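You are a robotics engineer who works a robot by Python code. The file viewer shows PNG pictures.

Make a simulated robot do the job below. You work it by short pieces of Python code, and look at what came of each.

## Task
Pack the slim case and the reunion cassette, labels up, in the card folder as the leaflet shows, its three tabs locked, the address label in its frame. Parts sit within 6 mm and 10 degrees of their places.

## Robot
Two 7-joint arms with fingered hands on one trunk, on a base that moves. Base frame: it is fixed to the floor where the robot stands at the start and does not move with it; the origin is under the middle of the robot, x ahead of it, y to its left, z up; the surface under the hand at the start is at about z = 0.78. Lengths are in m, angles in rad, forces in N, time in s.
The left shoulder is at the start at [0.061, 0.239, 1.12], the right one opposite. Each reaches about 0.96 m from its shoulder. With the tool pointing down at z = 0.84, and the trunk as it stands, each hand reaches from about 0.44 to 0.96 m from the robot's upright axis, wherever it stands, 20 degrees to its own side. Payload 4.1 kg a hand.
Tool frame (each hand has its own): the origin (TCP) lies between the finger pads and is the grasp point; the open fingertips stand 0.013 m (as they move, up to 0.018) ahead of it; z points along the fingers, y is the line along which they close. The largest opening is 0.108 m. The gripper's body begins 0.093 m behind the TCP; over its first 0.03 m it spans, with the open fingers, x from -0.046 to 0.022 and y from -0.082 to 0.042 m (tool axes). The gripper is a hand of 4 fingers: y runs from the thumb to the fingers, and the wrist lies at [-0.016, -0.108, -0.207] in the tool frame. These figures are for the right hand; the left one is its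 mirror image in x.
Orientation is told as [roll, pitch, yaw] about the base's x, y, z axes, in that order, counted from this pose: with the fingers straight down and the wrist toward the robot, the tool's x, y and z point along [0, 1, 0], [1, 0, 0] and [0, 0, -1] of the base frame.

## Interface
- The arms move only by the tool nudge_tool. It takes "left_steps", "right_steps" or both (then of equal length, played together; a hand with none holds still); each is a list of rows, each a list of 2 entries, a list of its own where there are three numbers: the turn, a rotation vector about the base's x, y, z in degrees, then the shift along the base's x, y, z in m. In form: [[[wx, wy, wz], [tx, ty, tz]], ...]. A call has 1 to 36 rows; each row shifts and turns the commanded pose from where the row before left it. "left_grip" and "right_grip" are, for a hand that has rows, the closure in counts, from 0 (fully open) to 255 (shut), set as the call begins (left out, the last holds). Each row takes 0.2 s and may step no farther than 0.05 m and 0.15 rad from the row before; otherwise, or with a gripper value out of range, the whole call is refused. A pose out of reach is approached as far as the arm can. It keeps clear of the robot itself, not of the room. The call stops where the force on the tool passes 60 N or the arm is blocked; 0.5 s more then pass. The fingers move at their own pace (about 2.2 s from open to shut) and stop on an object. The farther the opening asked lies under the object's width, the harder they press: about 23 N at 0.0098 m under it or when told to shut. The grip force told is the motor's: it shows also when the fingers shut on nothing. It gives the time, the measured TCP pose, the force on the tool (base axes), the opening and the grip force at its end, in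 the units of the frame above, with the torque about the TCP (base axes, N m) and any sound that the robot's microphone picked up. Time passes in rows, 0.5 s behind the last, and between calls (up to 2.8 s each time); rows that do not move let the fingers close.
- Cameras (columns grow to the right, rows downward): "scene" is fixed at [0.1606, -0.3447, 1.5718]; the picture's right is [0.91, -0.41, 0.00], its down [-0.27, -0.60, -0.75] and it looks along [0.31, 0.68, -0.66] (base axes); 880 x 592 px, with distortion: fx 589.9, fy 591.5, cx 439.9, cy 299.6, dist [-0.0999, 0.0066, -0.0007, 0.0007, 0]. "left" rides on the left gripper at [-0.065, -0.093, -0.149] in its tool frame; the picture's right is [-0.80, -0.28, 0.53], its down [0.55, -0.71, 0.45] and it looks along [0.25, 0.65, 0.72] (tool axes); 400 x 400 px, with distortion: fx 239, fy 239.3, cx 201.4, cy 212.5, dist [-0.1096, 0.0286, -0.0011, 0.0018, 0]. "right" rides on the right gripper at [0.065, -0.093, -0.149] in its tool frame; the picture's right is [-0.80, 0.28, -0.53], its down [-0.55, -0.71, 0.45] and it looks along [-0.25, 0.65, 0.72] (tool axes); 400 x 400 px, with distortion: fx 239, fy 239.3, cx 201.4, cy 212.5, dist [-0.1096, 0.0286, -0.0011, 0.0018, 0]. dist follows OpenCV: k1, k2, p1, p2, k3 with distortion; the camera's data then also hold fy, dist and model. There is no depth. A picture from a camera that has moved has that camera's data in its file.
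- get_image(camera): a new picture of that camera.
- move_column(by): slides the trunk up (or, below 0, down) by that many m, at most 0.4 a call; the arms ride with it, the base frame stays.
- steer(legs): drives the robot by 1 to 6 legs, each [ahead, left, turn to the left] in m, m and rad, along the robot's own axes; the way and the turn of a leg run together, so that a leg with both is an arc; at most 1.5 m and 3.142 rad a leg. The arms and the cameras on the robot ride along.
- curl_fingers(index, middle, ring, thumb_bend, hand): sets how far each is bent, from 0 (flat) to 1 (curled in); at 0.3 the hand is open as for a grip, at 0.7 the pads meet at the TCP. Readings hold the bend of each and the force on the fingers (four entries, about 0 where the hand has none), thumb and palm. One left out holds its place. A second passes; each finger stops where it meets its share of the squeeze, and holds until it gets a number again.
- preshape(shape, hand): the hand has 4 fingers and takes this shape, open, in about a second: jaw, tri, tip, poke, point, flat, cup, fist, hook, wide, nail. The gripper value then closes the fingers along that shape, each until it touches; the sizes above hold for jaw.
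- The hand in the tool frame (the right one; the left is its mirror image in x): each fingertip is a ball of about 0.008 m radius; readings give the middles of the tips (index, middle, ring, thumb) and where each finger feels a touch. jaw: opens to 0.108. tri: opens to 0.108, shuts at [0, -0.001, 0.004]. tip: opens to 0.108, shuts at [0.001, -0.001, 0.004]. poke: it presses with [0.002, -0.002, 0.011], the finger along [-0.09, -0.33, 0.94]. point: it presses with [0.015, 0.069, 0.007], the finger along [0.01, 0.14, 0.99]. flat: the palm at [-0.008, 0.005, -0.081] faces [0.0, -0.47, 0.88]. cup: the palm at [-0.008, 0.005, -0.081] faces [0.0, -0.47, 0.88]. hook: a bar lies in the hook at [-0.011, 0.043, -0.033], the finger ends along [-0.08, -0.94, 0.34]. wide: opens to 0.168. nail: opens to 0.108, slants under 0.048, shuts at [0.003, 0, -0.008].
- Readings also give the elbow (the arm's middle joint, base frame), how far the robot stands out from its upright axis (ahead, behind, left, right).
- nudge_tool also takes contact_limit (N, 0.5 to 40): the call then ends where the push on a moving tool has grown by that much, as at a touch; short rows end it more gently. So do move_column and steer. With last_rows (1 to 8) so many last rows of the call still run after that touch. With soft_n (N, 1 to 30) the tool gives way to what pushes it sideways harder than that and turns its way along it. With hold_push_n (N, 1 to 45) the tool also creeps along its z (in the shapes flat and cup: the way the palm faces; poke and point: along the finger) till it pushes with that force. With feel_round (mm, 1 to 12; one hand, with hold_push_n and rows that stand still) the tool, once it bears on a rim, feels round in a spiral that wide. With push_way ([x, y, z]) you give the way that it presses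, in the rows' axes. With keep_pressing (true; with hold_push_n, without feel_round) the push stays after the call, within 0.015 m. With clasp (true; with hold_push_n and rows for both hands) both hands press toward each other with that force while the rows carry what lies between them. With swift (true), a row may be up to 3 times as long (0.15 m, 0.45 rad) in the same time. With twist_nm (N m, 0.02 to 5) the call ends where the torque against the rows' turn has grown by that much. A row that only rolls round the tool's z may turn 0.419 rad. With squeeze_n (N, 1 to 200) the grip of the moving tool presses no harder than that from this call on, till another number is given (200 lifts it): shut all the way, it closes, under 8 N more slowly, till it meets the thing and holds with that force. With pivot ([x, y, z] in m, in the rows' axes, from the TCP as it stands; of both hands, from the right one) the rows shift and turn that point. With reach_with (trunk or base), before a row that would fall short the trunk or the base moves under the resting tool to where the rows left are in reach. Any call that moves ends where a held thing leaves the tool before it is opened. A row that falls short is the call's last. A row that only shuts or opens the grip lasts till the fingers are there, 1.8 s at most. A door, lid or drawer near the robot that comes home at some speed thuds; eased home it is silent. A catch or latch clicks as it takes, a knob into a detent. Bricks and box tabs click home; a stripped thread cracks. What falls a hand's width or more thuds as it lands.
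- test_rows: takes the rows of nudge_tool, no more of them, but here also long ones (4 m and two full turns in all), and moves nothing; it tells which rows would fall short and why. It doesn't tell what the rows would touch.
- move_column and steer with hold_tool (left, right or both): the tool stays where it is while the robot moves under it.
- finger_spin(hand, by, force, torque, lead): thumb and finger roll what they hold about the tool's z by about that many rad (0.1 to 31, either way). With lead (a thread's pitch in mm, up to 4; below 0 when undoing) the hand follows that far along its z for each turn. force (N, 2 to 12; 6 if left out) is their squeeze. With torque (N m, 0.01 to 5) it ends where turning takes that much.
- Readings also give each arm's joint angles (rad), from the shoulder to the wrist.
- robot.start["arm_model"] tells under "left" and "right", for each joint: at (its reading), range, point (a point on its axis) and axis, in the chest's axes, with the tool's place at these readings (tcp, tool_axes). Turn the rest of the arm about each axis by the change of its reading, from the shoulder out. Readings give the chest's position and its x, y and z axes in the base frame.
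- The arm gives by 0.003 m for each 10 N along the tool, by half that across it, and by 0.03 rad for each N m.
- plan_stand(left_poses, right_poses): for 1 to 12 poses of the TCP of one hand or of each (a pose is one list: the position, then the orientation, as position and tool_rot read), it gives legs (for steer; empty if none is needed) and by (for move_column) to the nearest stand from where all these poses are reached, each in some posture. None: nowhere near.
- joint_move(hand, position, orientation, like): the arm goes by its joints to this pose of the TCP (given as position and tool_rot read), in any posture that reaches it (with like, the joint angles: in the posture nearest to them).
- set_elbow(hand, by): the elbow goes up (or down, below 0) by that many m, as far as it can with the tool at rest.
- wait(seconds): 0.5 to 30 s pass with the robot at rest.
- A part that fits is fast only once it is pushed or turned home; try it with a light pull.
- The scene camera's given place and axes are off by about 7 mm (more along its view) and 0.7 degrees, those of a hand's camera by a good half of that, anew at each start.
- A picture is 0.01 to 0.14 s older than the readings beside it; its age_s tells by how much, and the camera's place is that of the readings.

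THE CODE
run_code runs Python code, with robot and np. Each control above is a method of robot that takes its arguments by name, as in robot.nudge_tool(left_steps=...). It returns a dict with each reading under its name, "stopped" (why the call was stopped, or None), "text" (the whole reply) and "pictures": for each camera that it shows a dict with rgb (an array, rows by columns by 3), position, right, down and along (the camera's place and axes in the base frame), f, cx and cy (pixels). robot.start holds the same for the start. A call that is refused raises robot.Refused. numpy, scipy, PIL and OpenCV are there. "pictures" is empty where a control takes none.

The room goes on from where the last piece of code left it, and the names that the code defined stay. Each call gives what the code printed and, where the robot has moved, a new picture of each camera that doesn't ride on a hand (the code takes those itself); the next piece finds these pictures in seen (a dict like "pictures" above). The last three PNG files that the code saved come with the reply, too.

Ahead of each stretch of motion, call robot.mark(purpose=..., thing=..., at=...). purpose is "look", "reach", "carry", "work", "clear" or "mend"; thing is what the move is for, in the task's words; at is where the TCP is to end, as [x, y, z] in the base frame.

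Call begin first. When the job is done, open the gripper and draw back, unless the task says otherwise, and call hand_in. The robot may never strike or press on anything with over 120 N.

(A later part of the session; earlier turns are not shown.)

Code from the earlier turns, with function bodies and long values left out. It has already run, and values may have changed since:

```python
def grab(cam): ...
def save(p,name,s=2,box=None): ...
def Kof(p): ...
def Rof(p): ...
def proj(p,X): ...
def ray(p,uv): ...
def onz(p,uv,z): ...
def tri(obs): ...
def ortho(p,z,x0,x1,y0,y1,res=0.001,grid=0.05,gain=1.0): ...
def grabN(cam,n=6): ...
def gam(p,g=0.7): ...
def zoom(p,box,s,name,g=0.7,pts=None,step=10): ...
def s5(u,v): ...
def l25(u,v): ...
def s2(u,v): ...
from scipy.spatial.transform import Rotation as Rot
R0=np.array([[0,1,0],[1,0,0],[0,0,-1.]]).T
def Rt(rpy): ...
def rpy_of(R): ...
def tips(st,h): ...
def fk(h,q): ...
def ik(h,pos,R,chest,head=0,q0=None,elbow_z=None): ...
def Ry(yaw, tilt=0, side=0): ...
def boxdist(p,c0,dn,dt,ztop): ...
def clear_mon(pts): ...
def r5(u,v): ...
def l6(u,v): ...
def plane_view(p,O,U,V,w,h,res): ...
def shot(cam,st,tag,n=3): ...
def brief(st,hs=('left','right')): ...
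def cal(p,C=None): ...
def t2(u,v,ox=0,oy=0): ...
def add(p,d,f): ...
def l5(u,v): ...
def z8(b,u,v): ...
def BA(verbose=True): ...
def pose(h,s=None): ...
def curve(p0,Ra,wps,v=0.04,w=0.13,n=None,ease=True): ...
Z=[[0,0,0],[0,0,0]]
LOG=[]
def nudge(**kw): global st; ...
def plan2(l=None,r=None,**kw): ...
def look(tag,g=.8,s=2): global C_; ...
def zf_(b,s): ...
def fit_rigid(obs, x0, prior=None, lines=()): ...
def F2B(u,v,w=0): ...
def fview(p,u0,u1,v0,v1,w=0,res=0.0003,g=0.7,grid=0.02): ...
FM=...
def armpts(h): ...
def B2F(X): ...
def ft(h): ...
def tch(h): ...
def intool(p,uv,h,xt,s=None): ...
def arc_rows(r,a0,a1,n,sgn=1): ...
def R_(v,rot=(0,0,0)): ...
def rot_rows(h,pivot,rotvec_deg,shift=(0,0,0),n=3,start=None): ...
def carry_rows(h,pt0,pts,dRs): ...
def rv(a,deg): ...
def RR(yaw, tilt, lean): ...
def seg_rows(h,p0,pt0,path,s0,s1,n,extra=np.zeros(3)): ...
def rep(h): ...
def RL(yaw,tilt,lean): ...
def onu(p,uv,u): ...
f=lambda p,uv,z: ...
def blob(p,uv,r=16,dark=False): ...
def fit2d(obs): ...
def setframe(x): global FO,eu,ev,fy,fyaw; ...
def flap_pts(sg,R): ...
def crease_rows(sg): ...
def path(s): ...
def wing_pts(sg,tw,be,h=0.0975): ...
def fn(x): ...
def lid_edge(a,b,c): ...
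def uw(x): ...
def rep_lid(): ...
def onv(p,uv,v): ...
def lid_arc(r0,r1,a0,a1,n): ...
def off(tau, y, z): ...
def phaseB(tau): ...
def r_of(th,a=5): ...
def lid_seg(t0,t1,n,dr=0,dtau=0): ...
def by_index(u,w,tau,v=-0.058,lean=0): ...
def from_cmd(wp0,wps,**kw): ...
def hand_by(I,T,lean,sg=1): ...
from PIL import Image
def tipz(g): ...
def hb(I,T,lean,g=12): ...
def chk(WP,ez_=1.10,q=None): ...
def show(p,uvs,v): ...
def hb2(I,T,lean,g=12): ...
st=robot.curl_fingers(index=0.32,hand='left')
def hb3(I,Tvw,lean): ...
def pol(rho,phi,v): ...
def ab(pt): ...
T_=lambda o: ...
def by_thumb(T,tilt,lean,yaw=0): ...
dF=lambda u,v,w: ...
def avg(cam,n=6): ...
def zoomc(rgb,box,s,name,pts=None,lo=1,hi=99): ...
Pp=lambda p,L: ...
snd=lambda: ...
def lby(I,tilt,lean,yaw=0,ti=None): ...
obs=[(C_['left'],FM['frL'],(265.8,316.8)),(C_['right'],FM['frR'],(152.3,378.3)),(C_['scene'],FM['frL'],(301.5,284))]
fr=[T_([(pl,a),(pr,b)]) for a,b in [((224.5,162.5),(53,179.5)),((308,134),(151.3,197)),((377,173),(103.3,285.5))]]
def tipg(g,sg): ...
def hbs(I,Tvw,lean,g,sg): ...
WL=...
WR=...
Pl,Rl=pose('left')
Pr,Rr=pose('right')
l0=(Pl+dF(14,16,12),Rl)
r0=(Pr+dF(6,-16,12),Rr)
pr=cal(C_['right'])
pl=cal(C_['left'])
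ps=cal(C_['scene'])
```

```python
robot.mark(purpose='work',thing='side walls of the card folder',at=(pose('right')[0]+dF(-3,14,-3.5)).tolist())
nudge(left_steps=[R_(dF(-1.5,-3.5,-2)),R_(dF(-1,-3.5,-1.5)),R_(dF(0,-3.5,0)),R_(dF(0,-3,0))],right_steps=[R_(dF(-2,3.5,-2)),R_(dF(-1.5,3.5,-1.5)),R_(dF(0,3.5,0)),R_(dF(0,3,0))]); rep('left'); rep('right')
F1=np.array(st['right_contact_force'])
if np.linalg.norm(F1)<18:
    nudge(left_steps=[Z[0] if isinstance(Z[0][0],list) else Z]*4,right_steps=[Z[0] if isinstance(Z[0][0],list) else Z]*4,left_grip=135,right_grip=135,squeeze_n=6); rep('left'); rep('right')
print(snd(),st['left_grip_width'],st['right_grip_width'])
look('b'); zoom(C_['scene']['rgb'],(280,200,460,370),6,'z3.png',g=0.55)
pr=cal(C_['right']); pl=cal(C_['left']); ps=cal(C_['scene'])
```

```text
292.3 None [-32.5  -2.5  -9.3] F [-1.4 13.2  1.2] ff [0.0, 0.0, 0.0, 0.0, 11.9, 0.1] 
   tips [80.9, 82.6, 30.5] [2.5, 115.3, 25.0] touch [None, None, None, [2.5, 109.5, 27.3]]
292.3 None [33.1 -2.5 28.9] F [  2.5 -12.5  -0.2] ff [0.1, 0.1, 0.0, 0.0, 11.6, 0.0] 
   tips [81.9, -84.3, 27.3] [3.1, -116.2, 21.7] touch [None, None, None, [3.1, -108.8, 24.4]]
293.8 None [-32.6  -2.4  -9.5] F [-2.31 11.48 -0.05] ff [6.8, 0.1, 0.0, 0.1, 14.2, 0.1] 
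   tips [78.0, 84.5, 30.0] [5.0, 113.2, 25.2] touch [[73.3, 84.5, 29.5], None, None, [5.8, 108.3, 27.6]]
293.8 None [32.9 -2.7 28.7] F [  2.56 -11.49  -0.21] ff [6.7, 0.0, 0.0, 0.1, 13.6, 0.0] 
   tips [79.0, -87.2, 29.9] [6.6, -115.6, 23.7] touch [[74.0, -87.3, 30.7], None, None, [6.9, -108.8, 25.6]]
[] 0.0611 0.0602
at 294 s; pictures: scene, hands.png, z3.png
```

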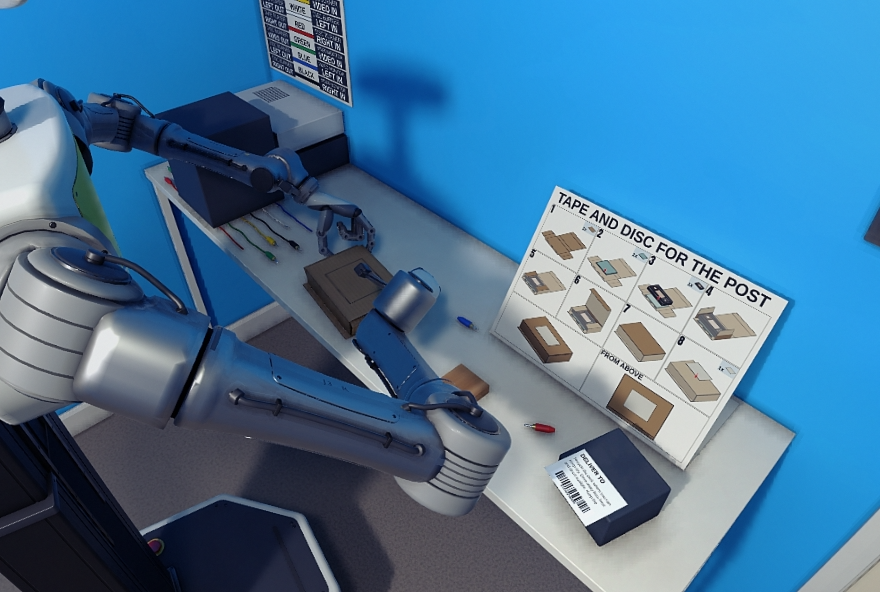

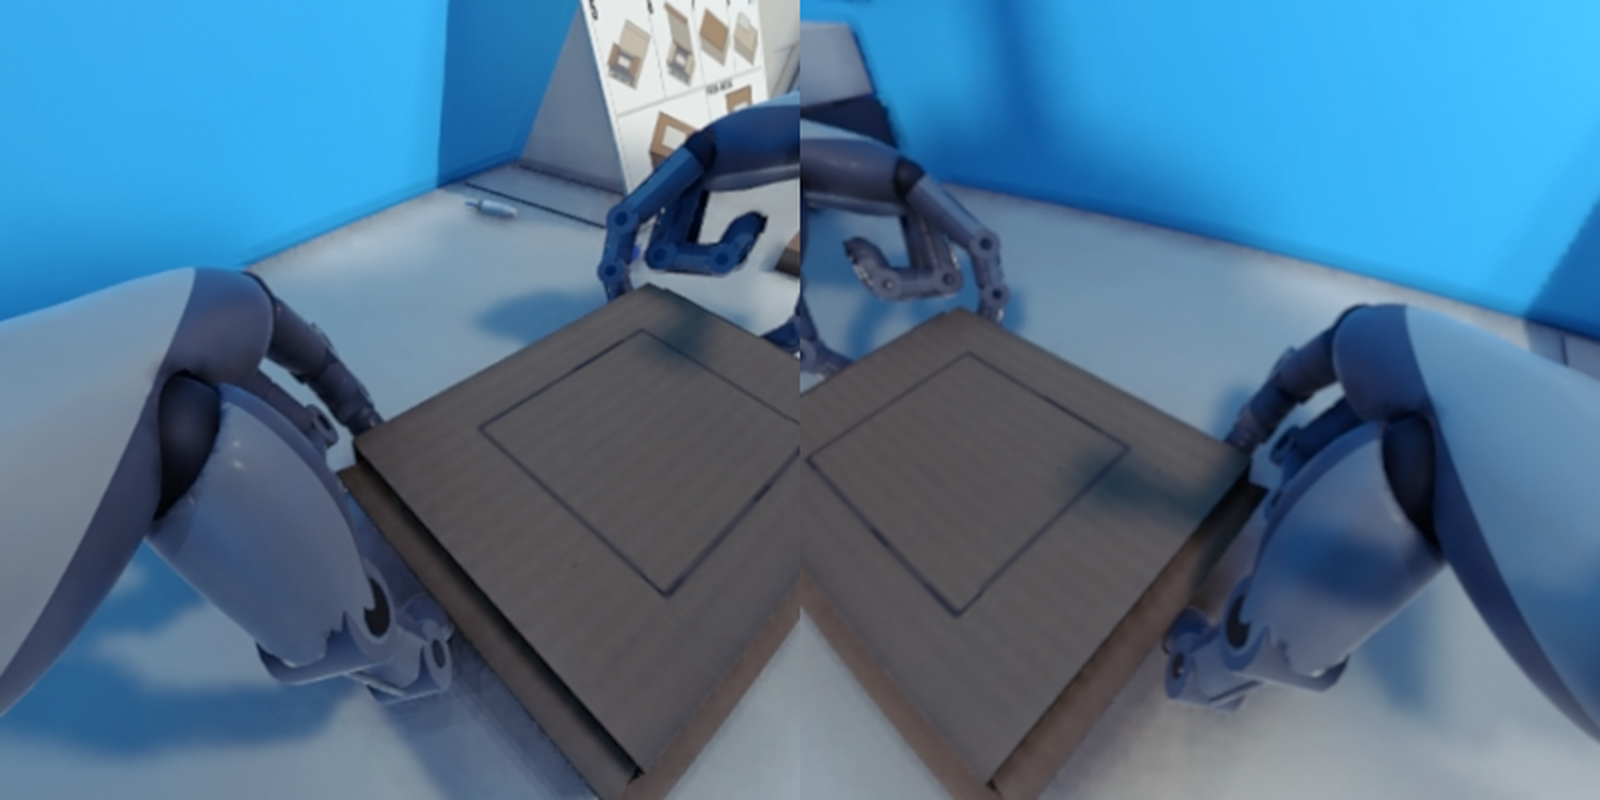

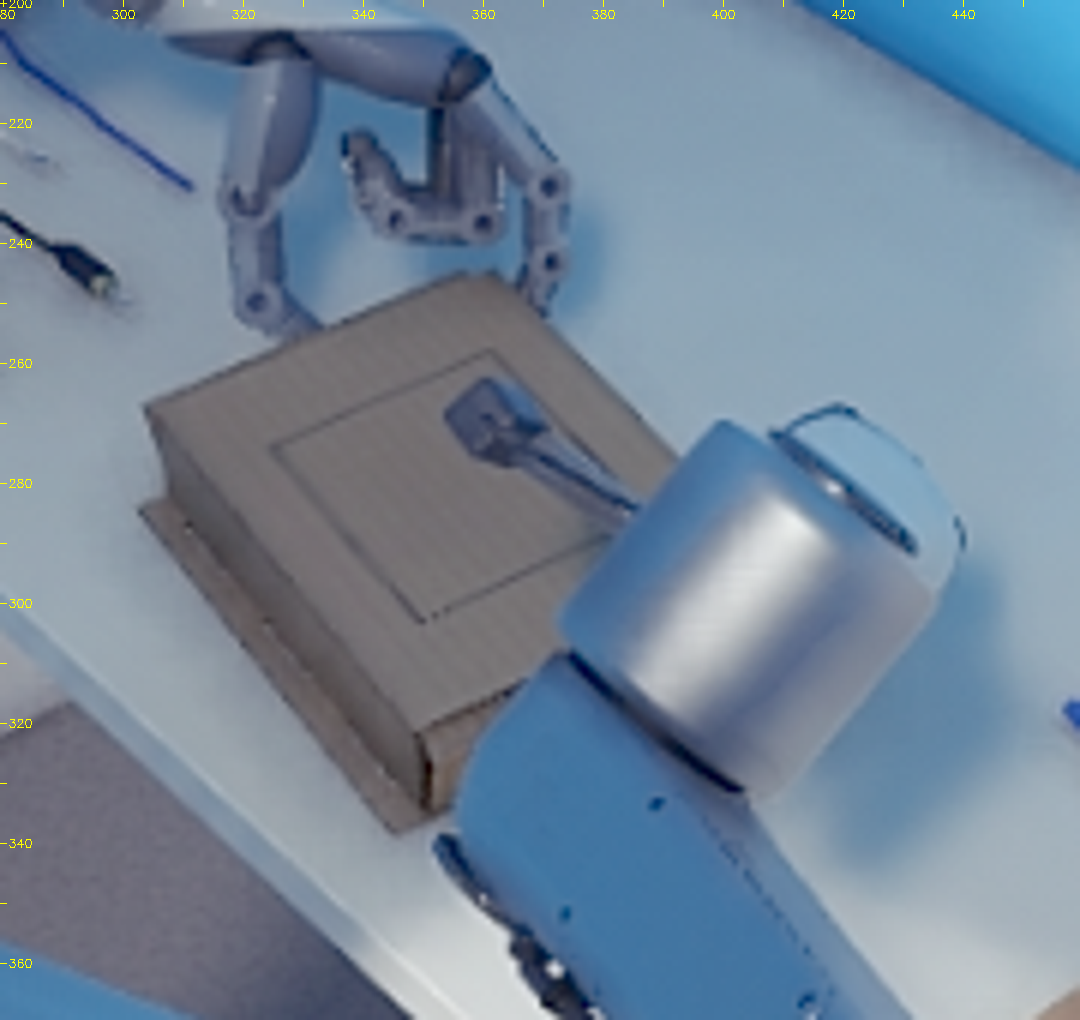

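```python
nudge(left_steps=[R_(dF(0,-1.8,-0.7))]*4,right_steps=[R_(dF(0,1.8,-0.7))]*4,left_grip=135,right_grip=135,squeeze_n=10); rep('left'); rep('right')
print(snd(),st['left_grip_width'],st['right_grip_width'])
look('b'); zoom(C_['scene']['rgb'],(280,200,460,370),6,'z3.png',g=0.55)
pr=cal(C_['right']); pl=cal(C_['left']); ps=cal(C_['scene'])
```

```text
295.1 None [-32.1  -2.1  -9.7] F [-3.7 23.7  0.8] ff [7.8, 0.1, 0.0, 0.0, 21.3, 0.0] 
   tips [76.1, 82.6, 28.4] [5.8, 110.0, 22.7] touch [[71.3, 83.2, 28.1], None, None, [3.7, 104.3, 22.1]]
295.1 None [32.7 -2.3 29.2] F [  5.1 -23.5   1.2] ff [7.1, 0.0, 0.0, 0.1, 20.7, 0.0] 
   tips [76.6, -84.0, 29.1] [6.9, -111.4, 23.8] touch [[71.4, -84.6, 27.8], None, None, [4.6, -103.5, 20.6]]
[] 0.0601 0.0588
at 295 s; pictures: scene, hands.png, z3.png
```

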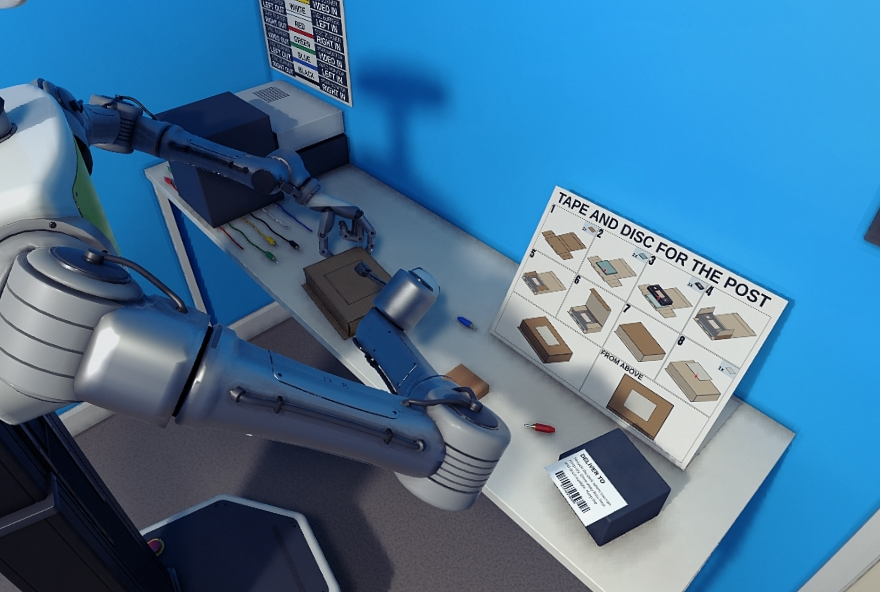

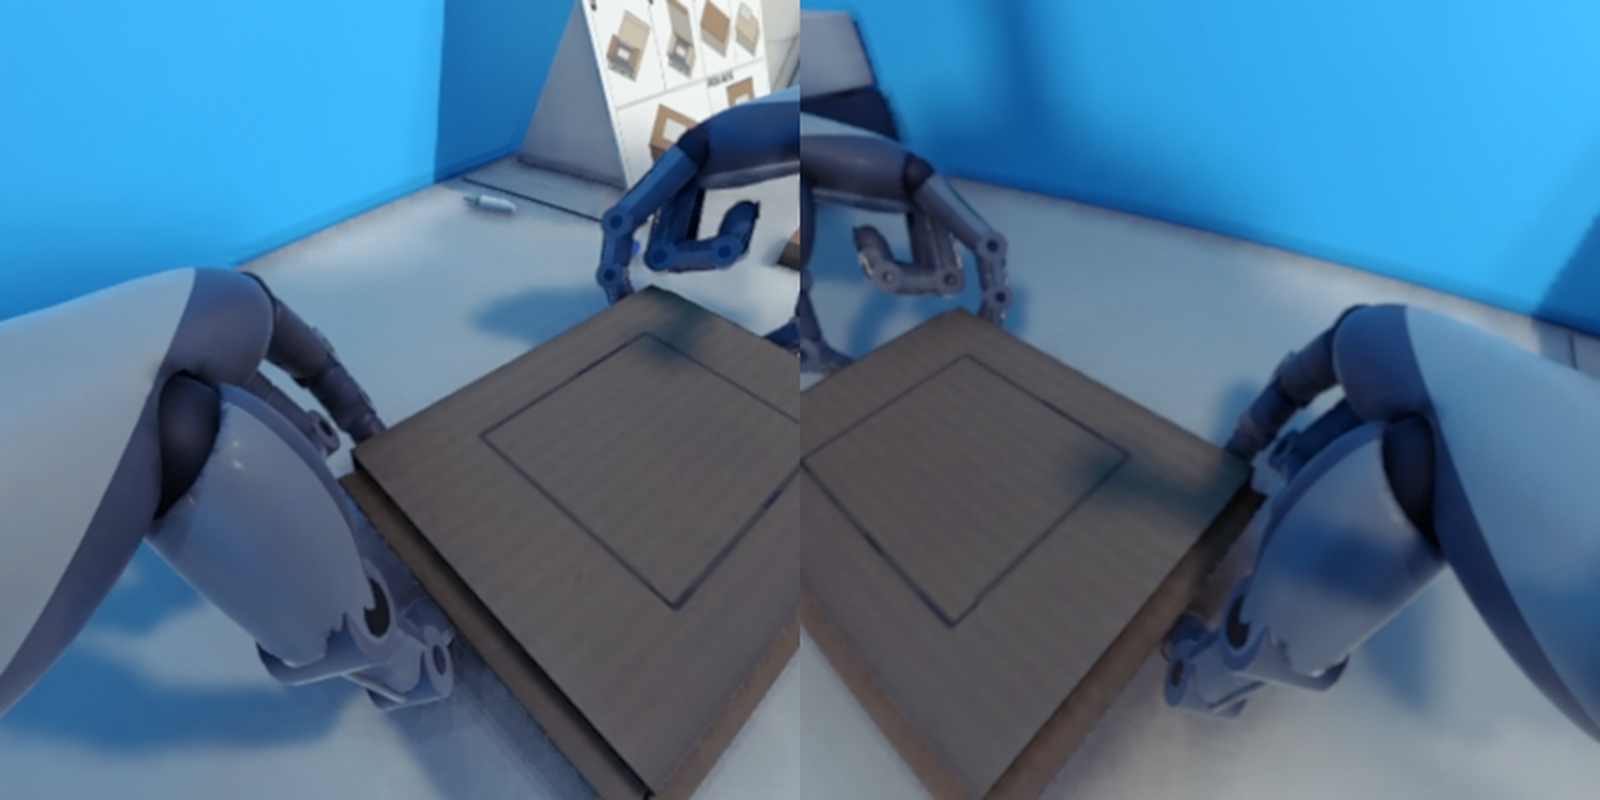

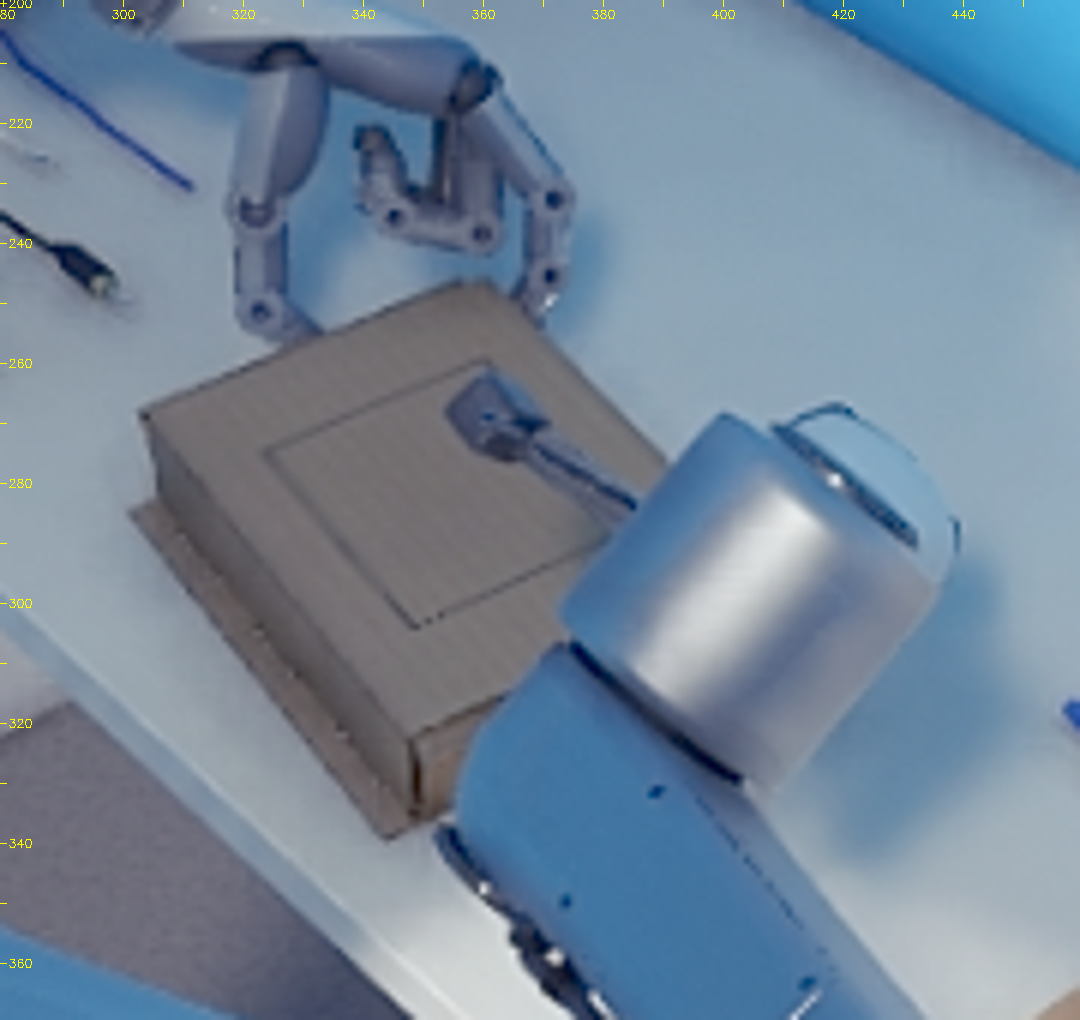

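```python
iml=avg('left',3); imr=avg('right',3)
zoomc(iml,(155,205,215,265),14,'z.png',hi=90)
zoomc(imr,(200,205,260,265),14,'z2.png',hi=90)
zoomc(iml,(290,350,360,400),14,'z3.png',hi=90)
```

```text
at 295 s; pictures: z.png, z2.png, z3.png
```

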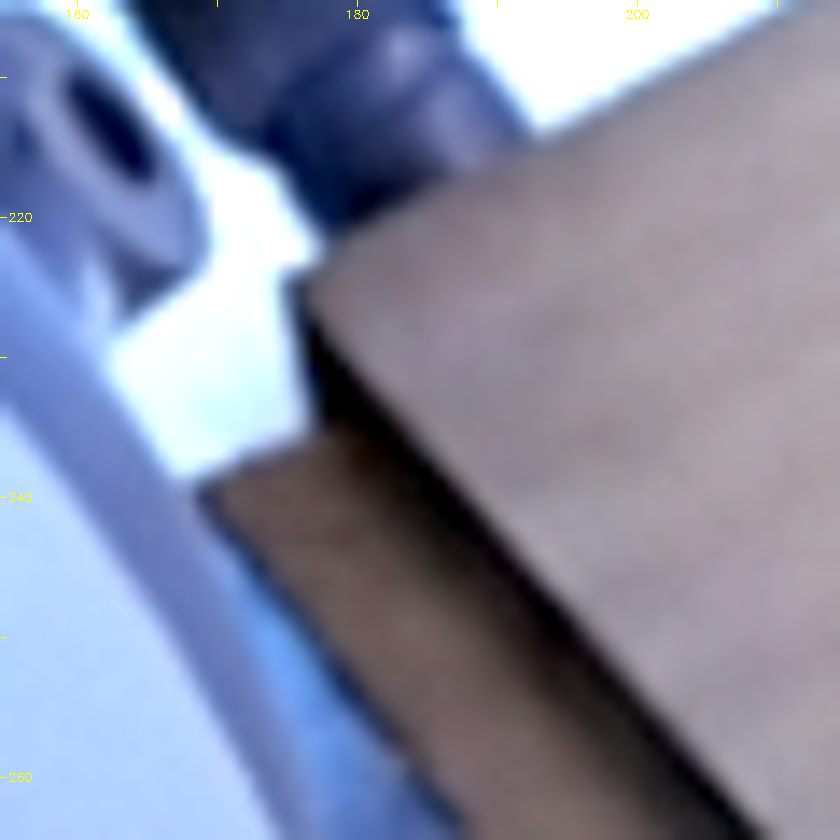

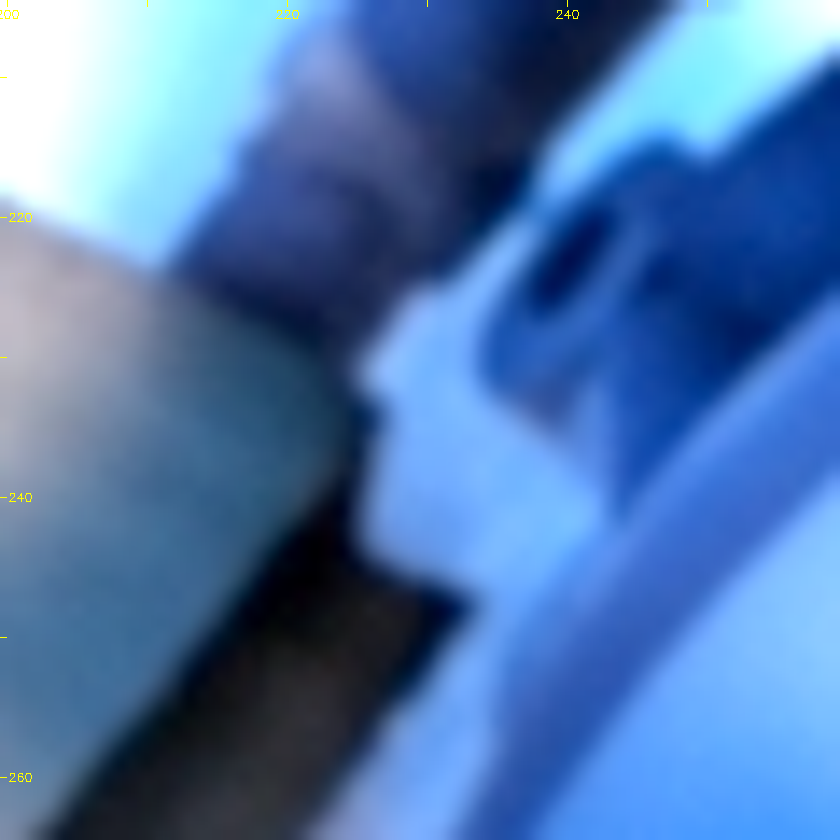

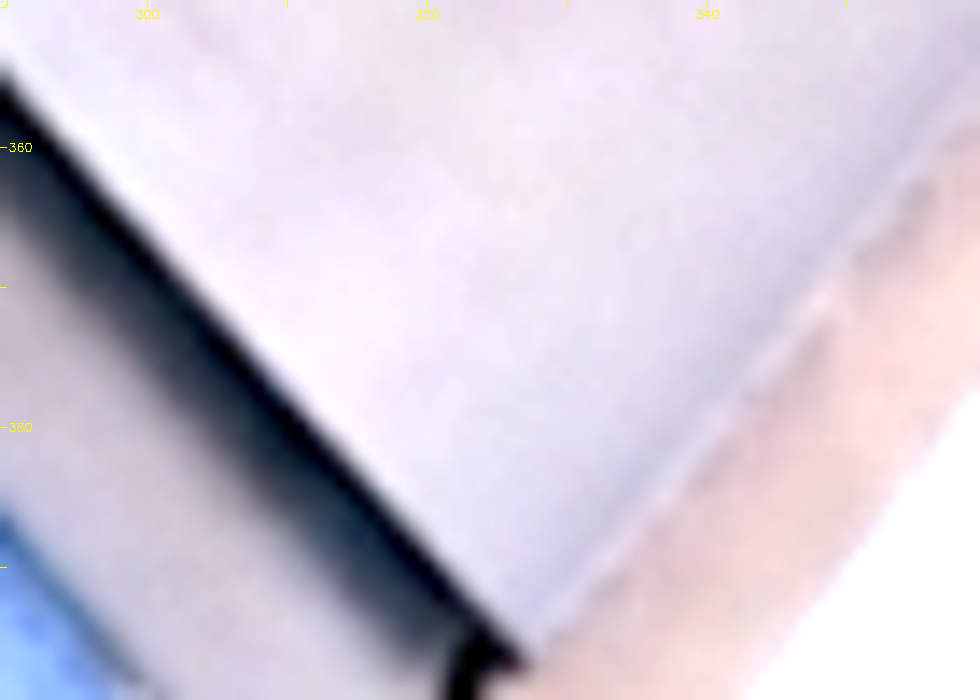

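```python
def prot(p,lidpts,wallpts):
    a=f(p,lidpts,0.783+0.0365); b=f(p,wallpts,0.783+0.0325); return a,b,(np.abs(b[:,1]).mean()-np.abs(a[:,1]).mean()).round(1)
print(prot(pl,[(176,225.5),(326.5,396.5)],[(168.7,239.5),(298.5,398)]))
print(prot(pr,[(225,234),(201.5,264)],[(233.8,247.7),(221.5,264)]))
# the same from the pictures before the squeeze
for kw,s in LOG[-1:]: pass
zoomc(imr,(60,340,150,400),10,'z.png',hi=90)
```

```text
(array([[ 69. ,  97. ,  36.5],
       [-65.7,  97.9,  36.5]]), array([[ 63.8, 107.2,  32.5],
       [-58.3, 107.7,  32.5]]), np.float64(10.0))
(array([[ 72.6, -96.5,  36.5],
       [ 38.6, -97.7,  36.5]]), array([[  68. , -108. ,   32.5],
       [  49.6, -108.2,   32.5]]), np.float64(11.0))
at 295 s; pictures: z.png
```

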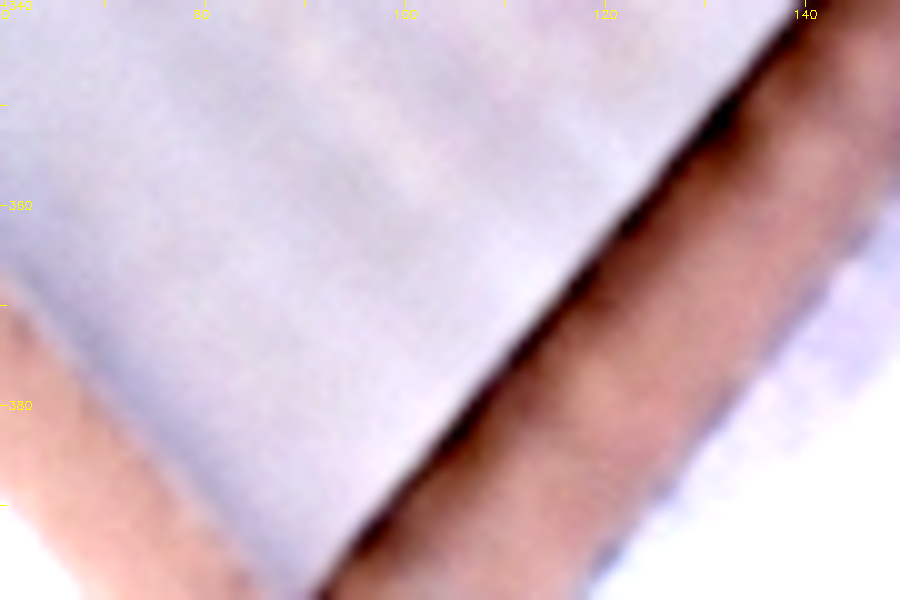

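```python
nudge(left_steps=[R_(dF(1,5,0.5)),R_(dF(1,5,1)),R_(dF(0,4,3)),R_(dF(0,1,5)),R_(dF(0,0,2))],right_steps=[R_(dF(1,-5,0.5)),R_(dF(1,-5,1)),R_(dF(0,-4,3)),R_(dF(0,-1,5)),R_(dF(0,0,2))],left_grip=100,right_grip=100); rep('left'); rep('right')
print(snd(),st['left_grip_width'],st['right_grip_width'])
look('b'); zoom(C_['scene']['rgb'],(280,200,460,370),6,'z3.png',g=0.55)
pr=cal(C_['right']); pl=cal(C_['left']); ps=cal(C_['scene'])
Image.fromarray(np.hstack([zoom(C_['left']['rgb'],(160,210,360,400),4,None,g=0.55),zoom(C_['right']['rgb'],(50,210,250,400),4,None,g=0.55)])).save('z.png')
```

```text
296.6 None [-32.8  -2.6  -8.7] F [ 0.2 -0.2  0.2] ff [0.0, 0.0, 0.1, 0.0, 0.0, 0.1] 
   tips [81.4, 87.8, 37.2] [6.6, 116.9, 33.9] touch []
296.6 None [33.3 -2.6 28.4] F [ 1.  -0.7  0.6] ff [0.0, 0.0, 0.1, 0.0, 0.2, 0.1] 
   tips [81.8, -85.0, 39.3] [6.8, -114.1, 33.6] touch []
[] 0.0656 0.0662
at 297 s; pictures: scene, hands.png, z3.png, z.png
```

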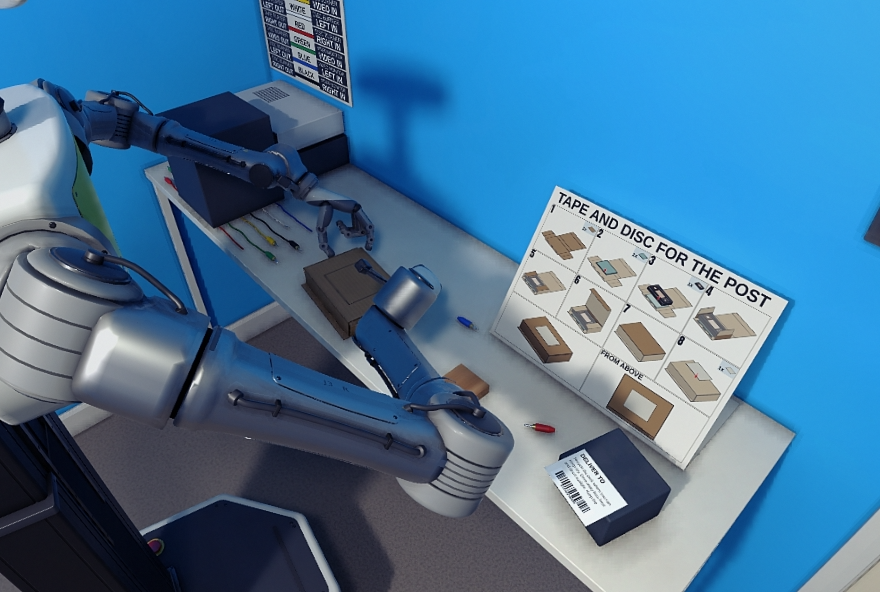

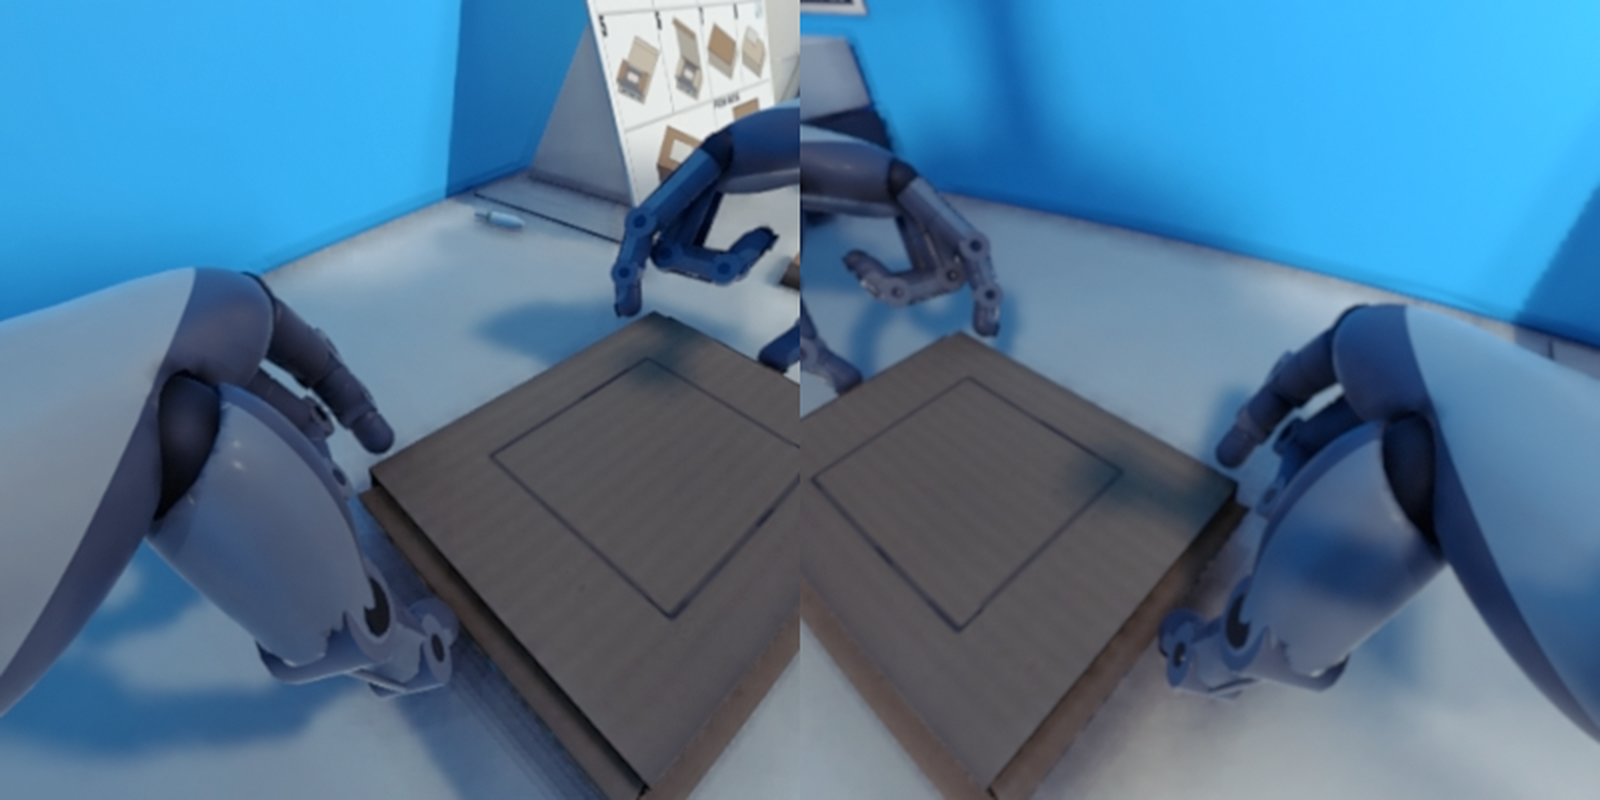

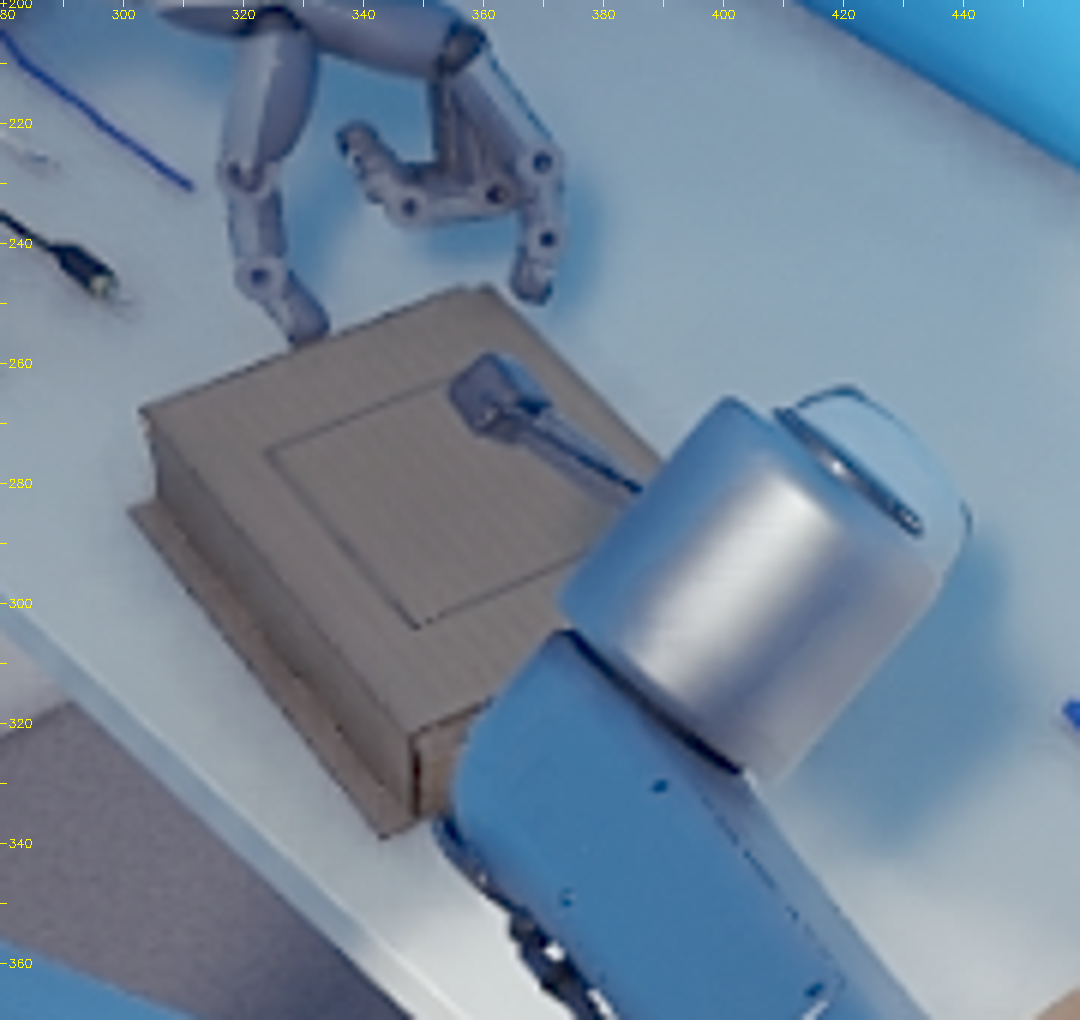

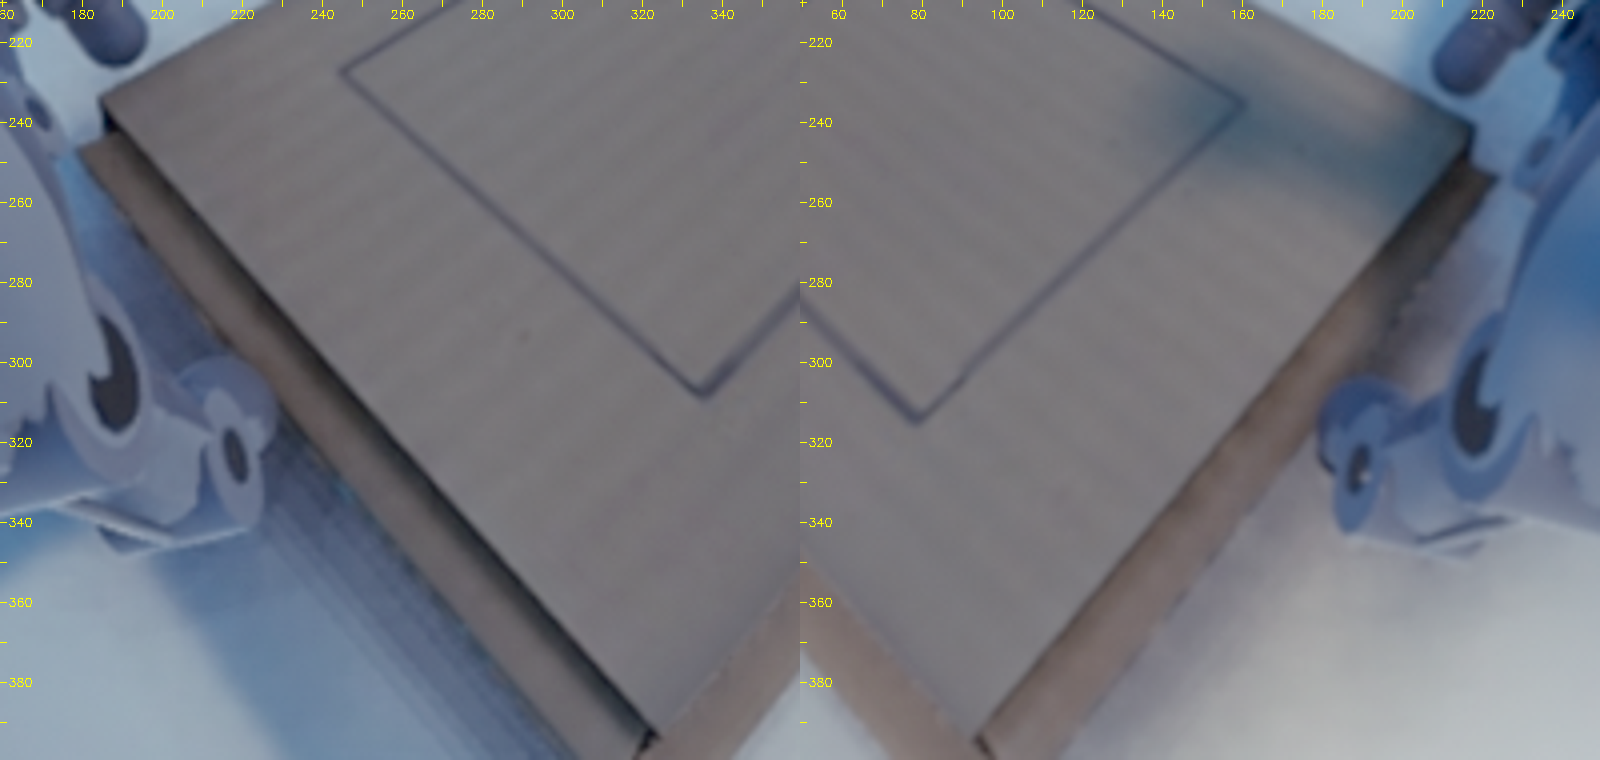

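```python
print(prot(pl,[(185.5,234),(324,393)],[(179,246.5),(304,399)]))
print(prot(pr,[(216.5,243),(93,393.5)],[(224,254),(113.5,399)]))
```

```text
(array([[ 69.1,  98.7,  36.5],
       [-63.4,  99. ,  36.5]]), array([[ 64.3, 108.2,  32.5],
       [-59.3, 108.1,  32.5]]), np.float64(9.3))
(array([[ 67.8, -95.6,  36.5],
       [-63.4, -97.1,  36.5]]), array([[  64.5, -105.4,   32.5],
       [ -58.6, -107.2,   32.5]]), np.float64(10.0))
at 297 s; pictures: none, as the robot has not moved
```

```python
nudge(left_steps=[R_(dF(0,-3,-0.3))]*6,right_steps=[R_(dF(0,2.7,-0.3))]*6,contact_limit=34); rep('left'); rep('right')
print(snd(),st['left_grip_width'],st['right_grip_width'])
look('b'); zoom(C_['scene']['rgb'],(280,200,460,370),6,'z3.png',g=0.55)
pr=cal(C_['right']); pl=cal(C_['left']); ps=cal(C_['scene'])
Image.fromarray(np.hstack([zoom(C_['left']['rgb'],(160,210,360,400),4,None,g=0.55),zoom(C_['right']['rgb'],(50,210,250,400),4,None,g=0.55)])).save('z.png')
```

```text
298.3 None [-32.   -2.2 -10.3] F [-4.8 24.2  3.4] ff [0.0, 0.1, 0.1, 0.0, 23.8, 0.0] 
   tips [78.9, 76.3, 38.3] [1.4, 109.2, 33.5] touch [None, None, None, [-2.7, 102.1, 27.9]]
298.3 None [32.4 -2.1 29.7] F [  3.3 -23.7   6.3] ff [0.0, 0.0, 0.0, 0.1, 23.3, 0.0] 
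   tips [82.8, -78.0, 38.4] [5.3, -111.2, 33.4] touch [None, None, None, [1.6, -104.4, 28.4]]
[] 0.0652 0.066
at 298 s; pictures: scene, hands.png, z3.png, z.png
```

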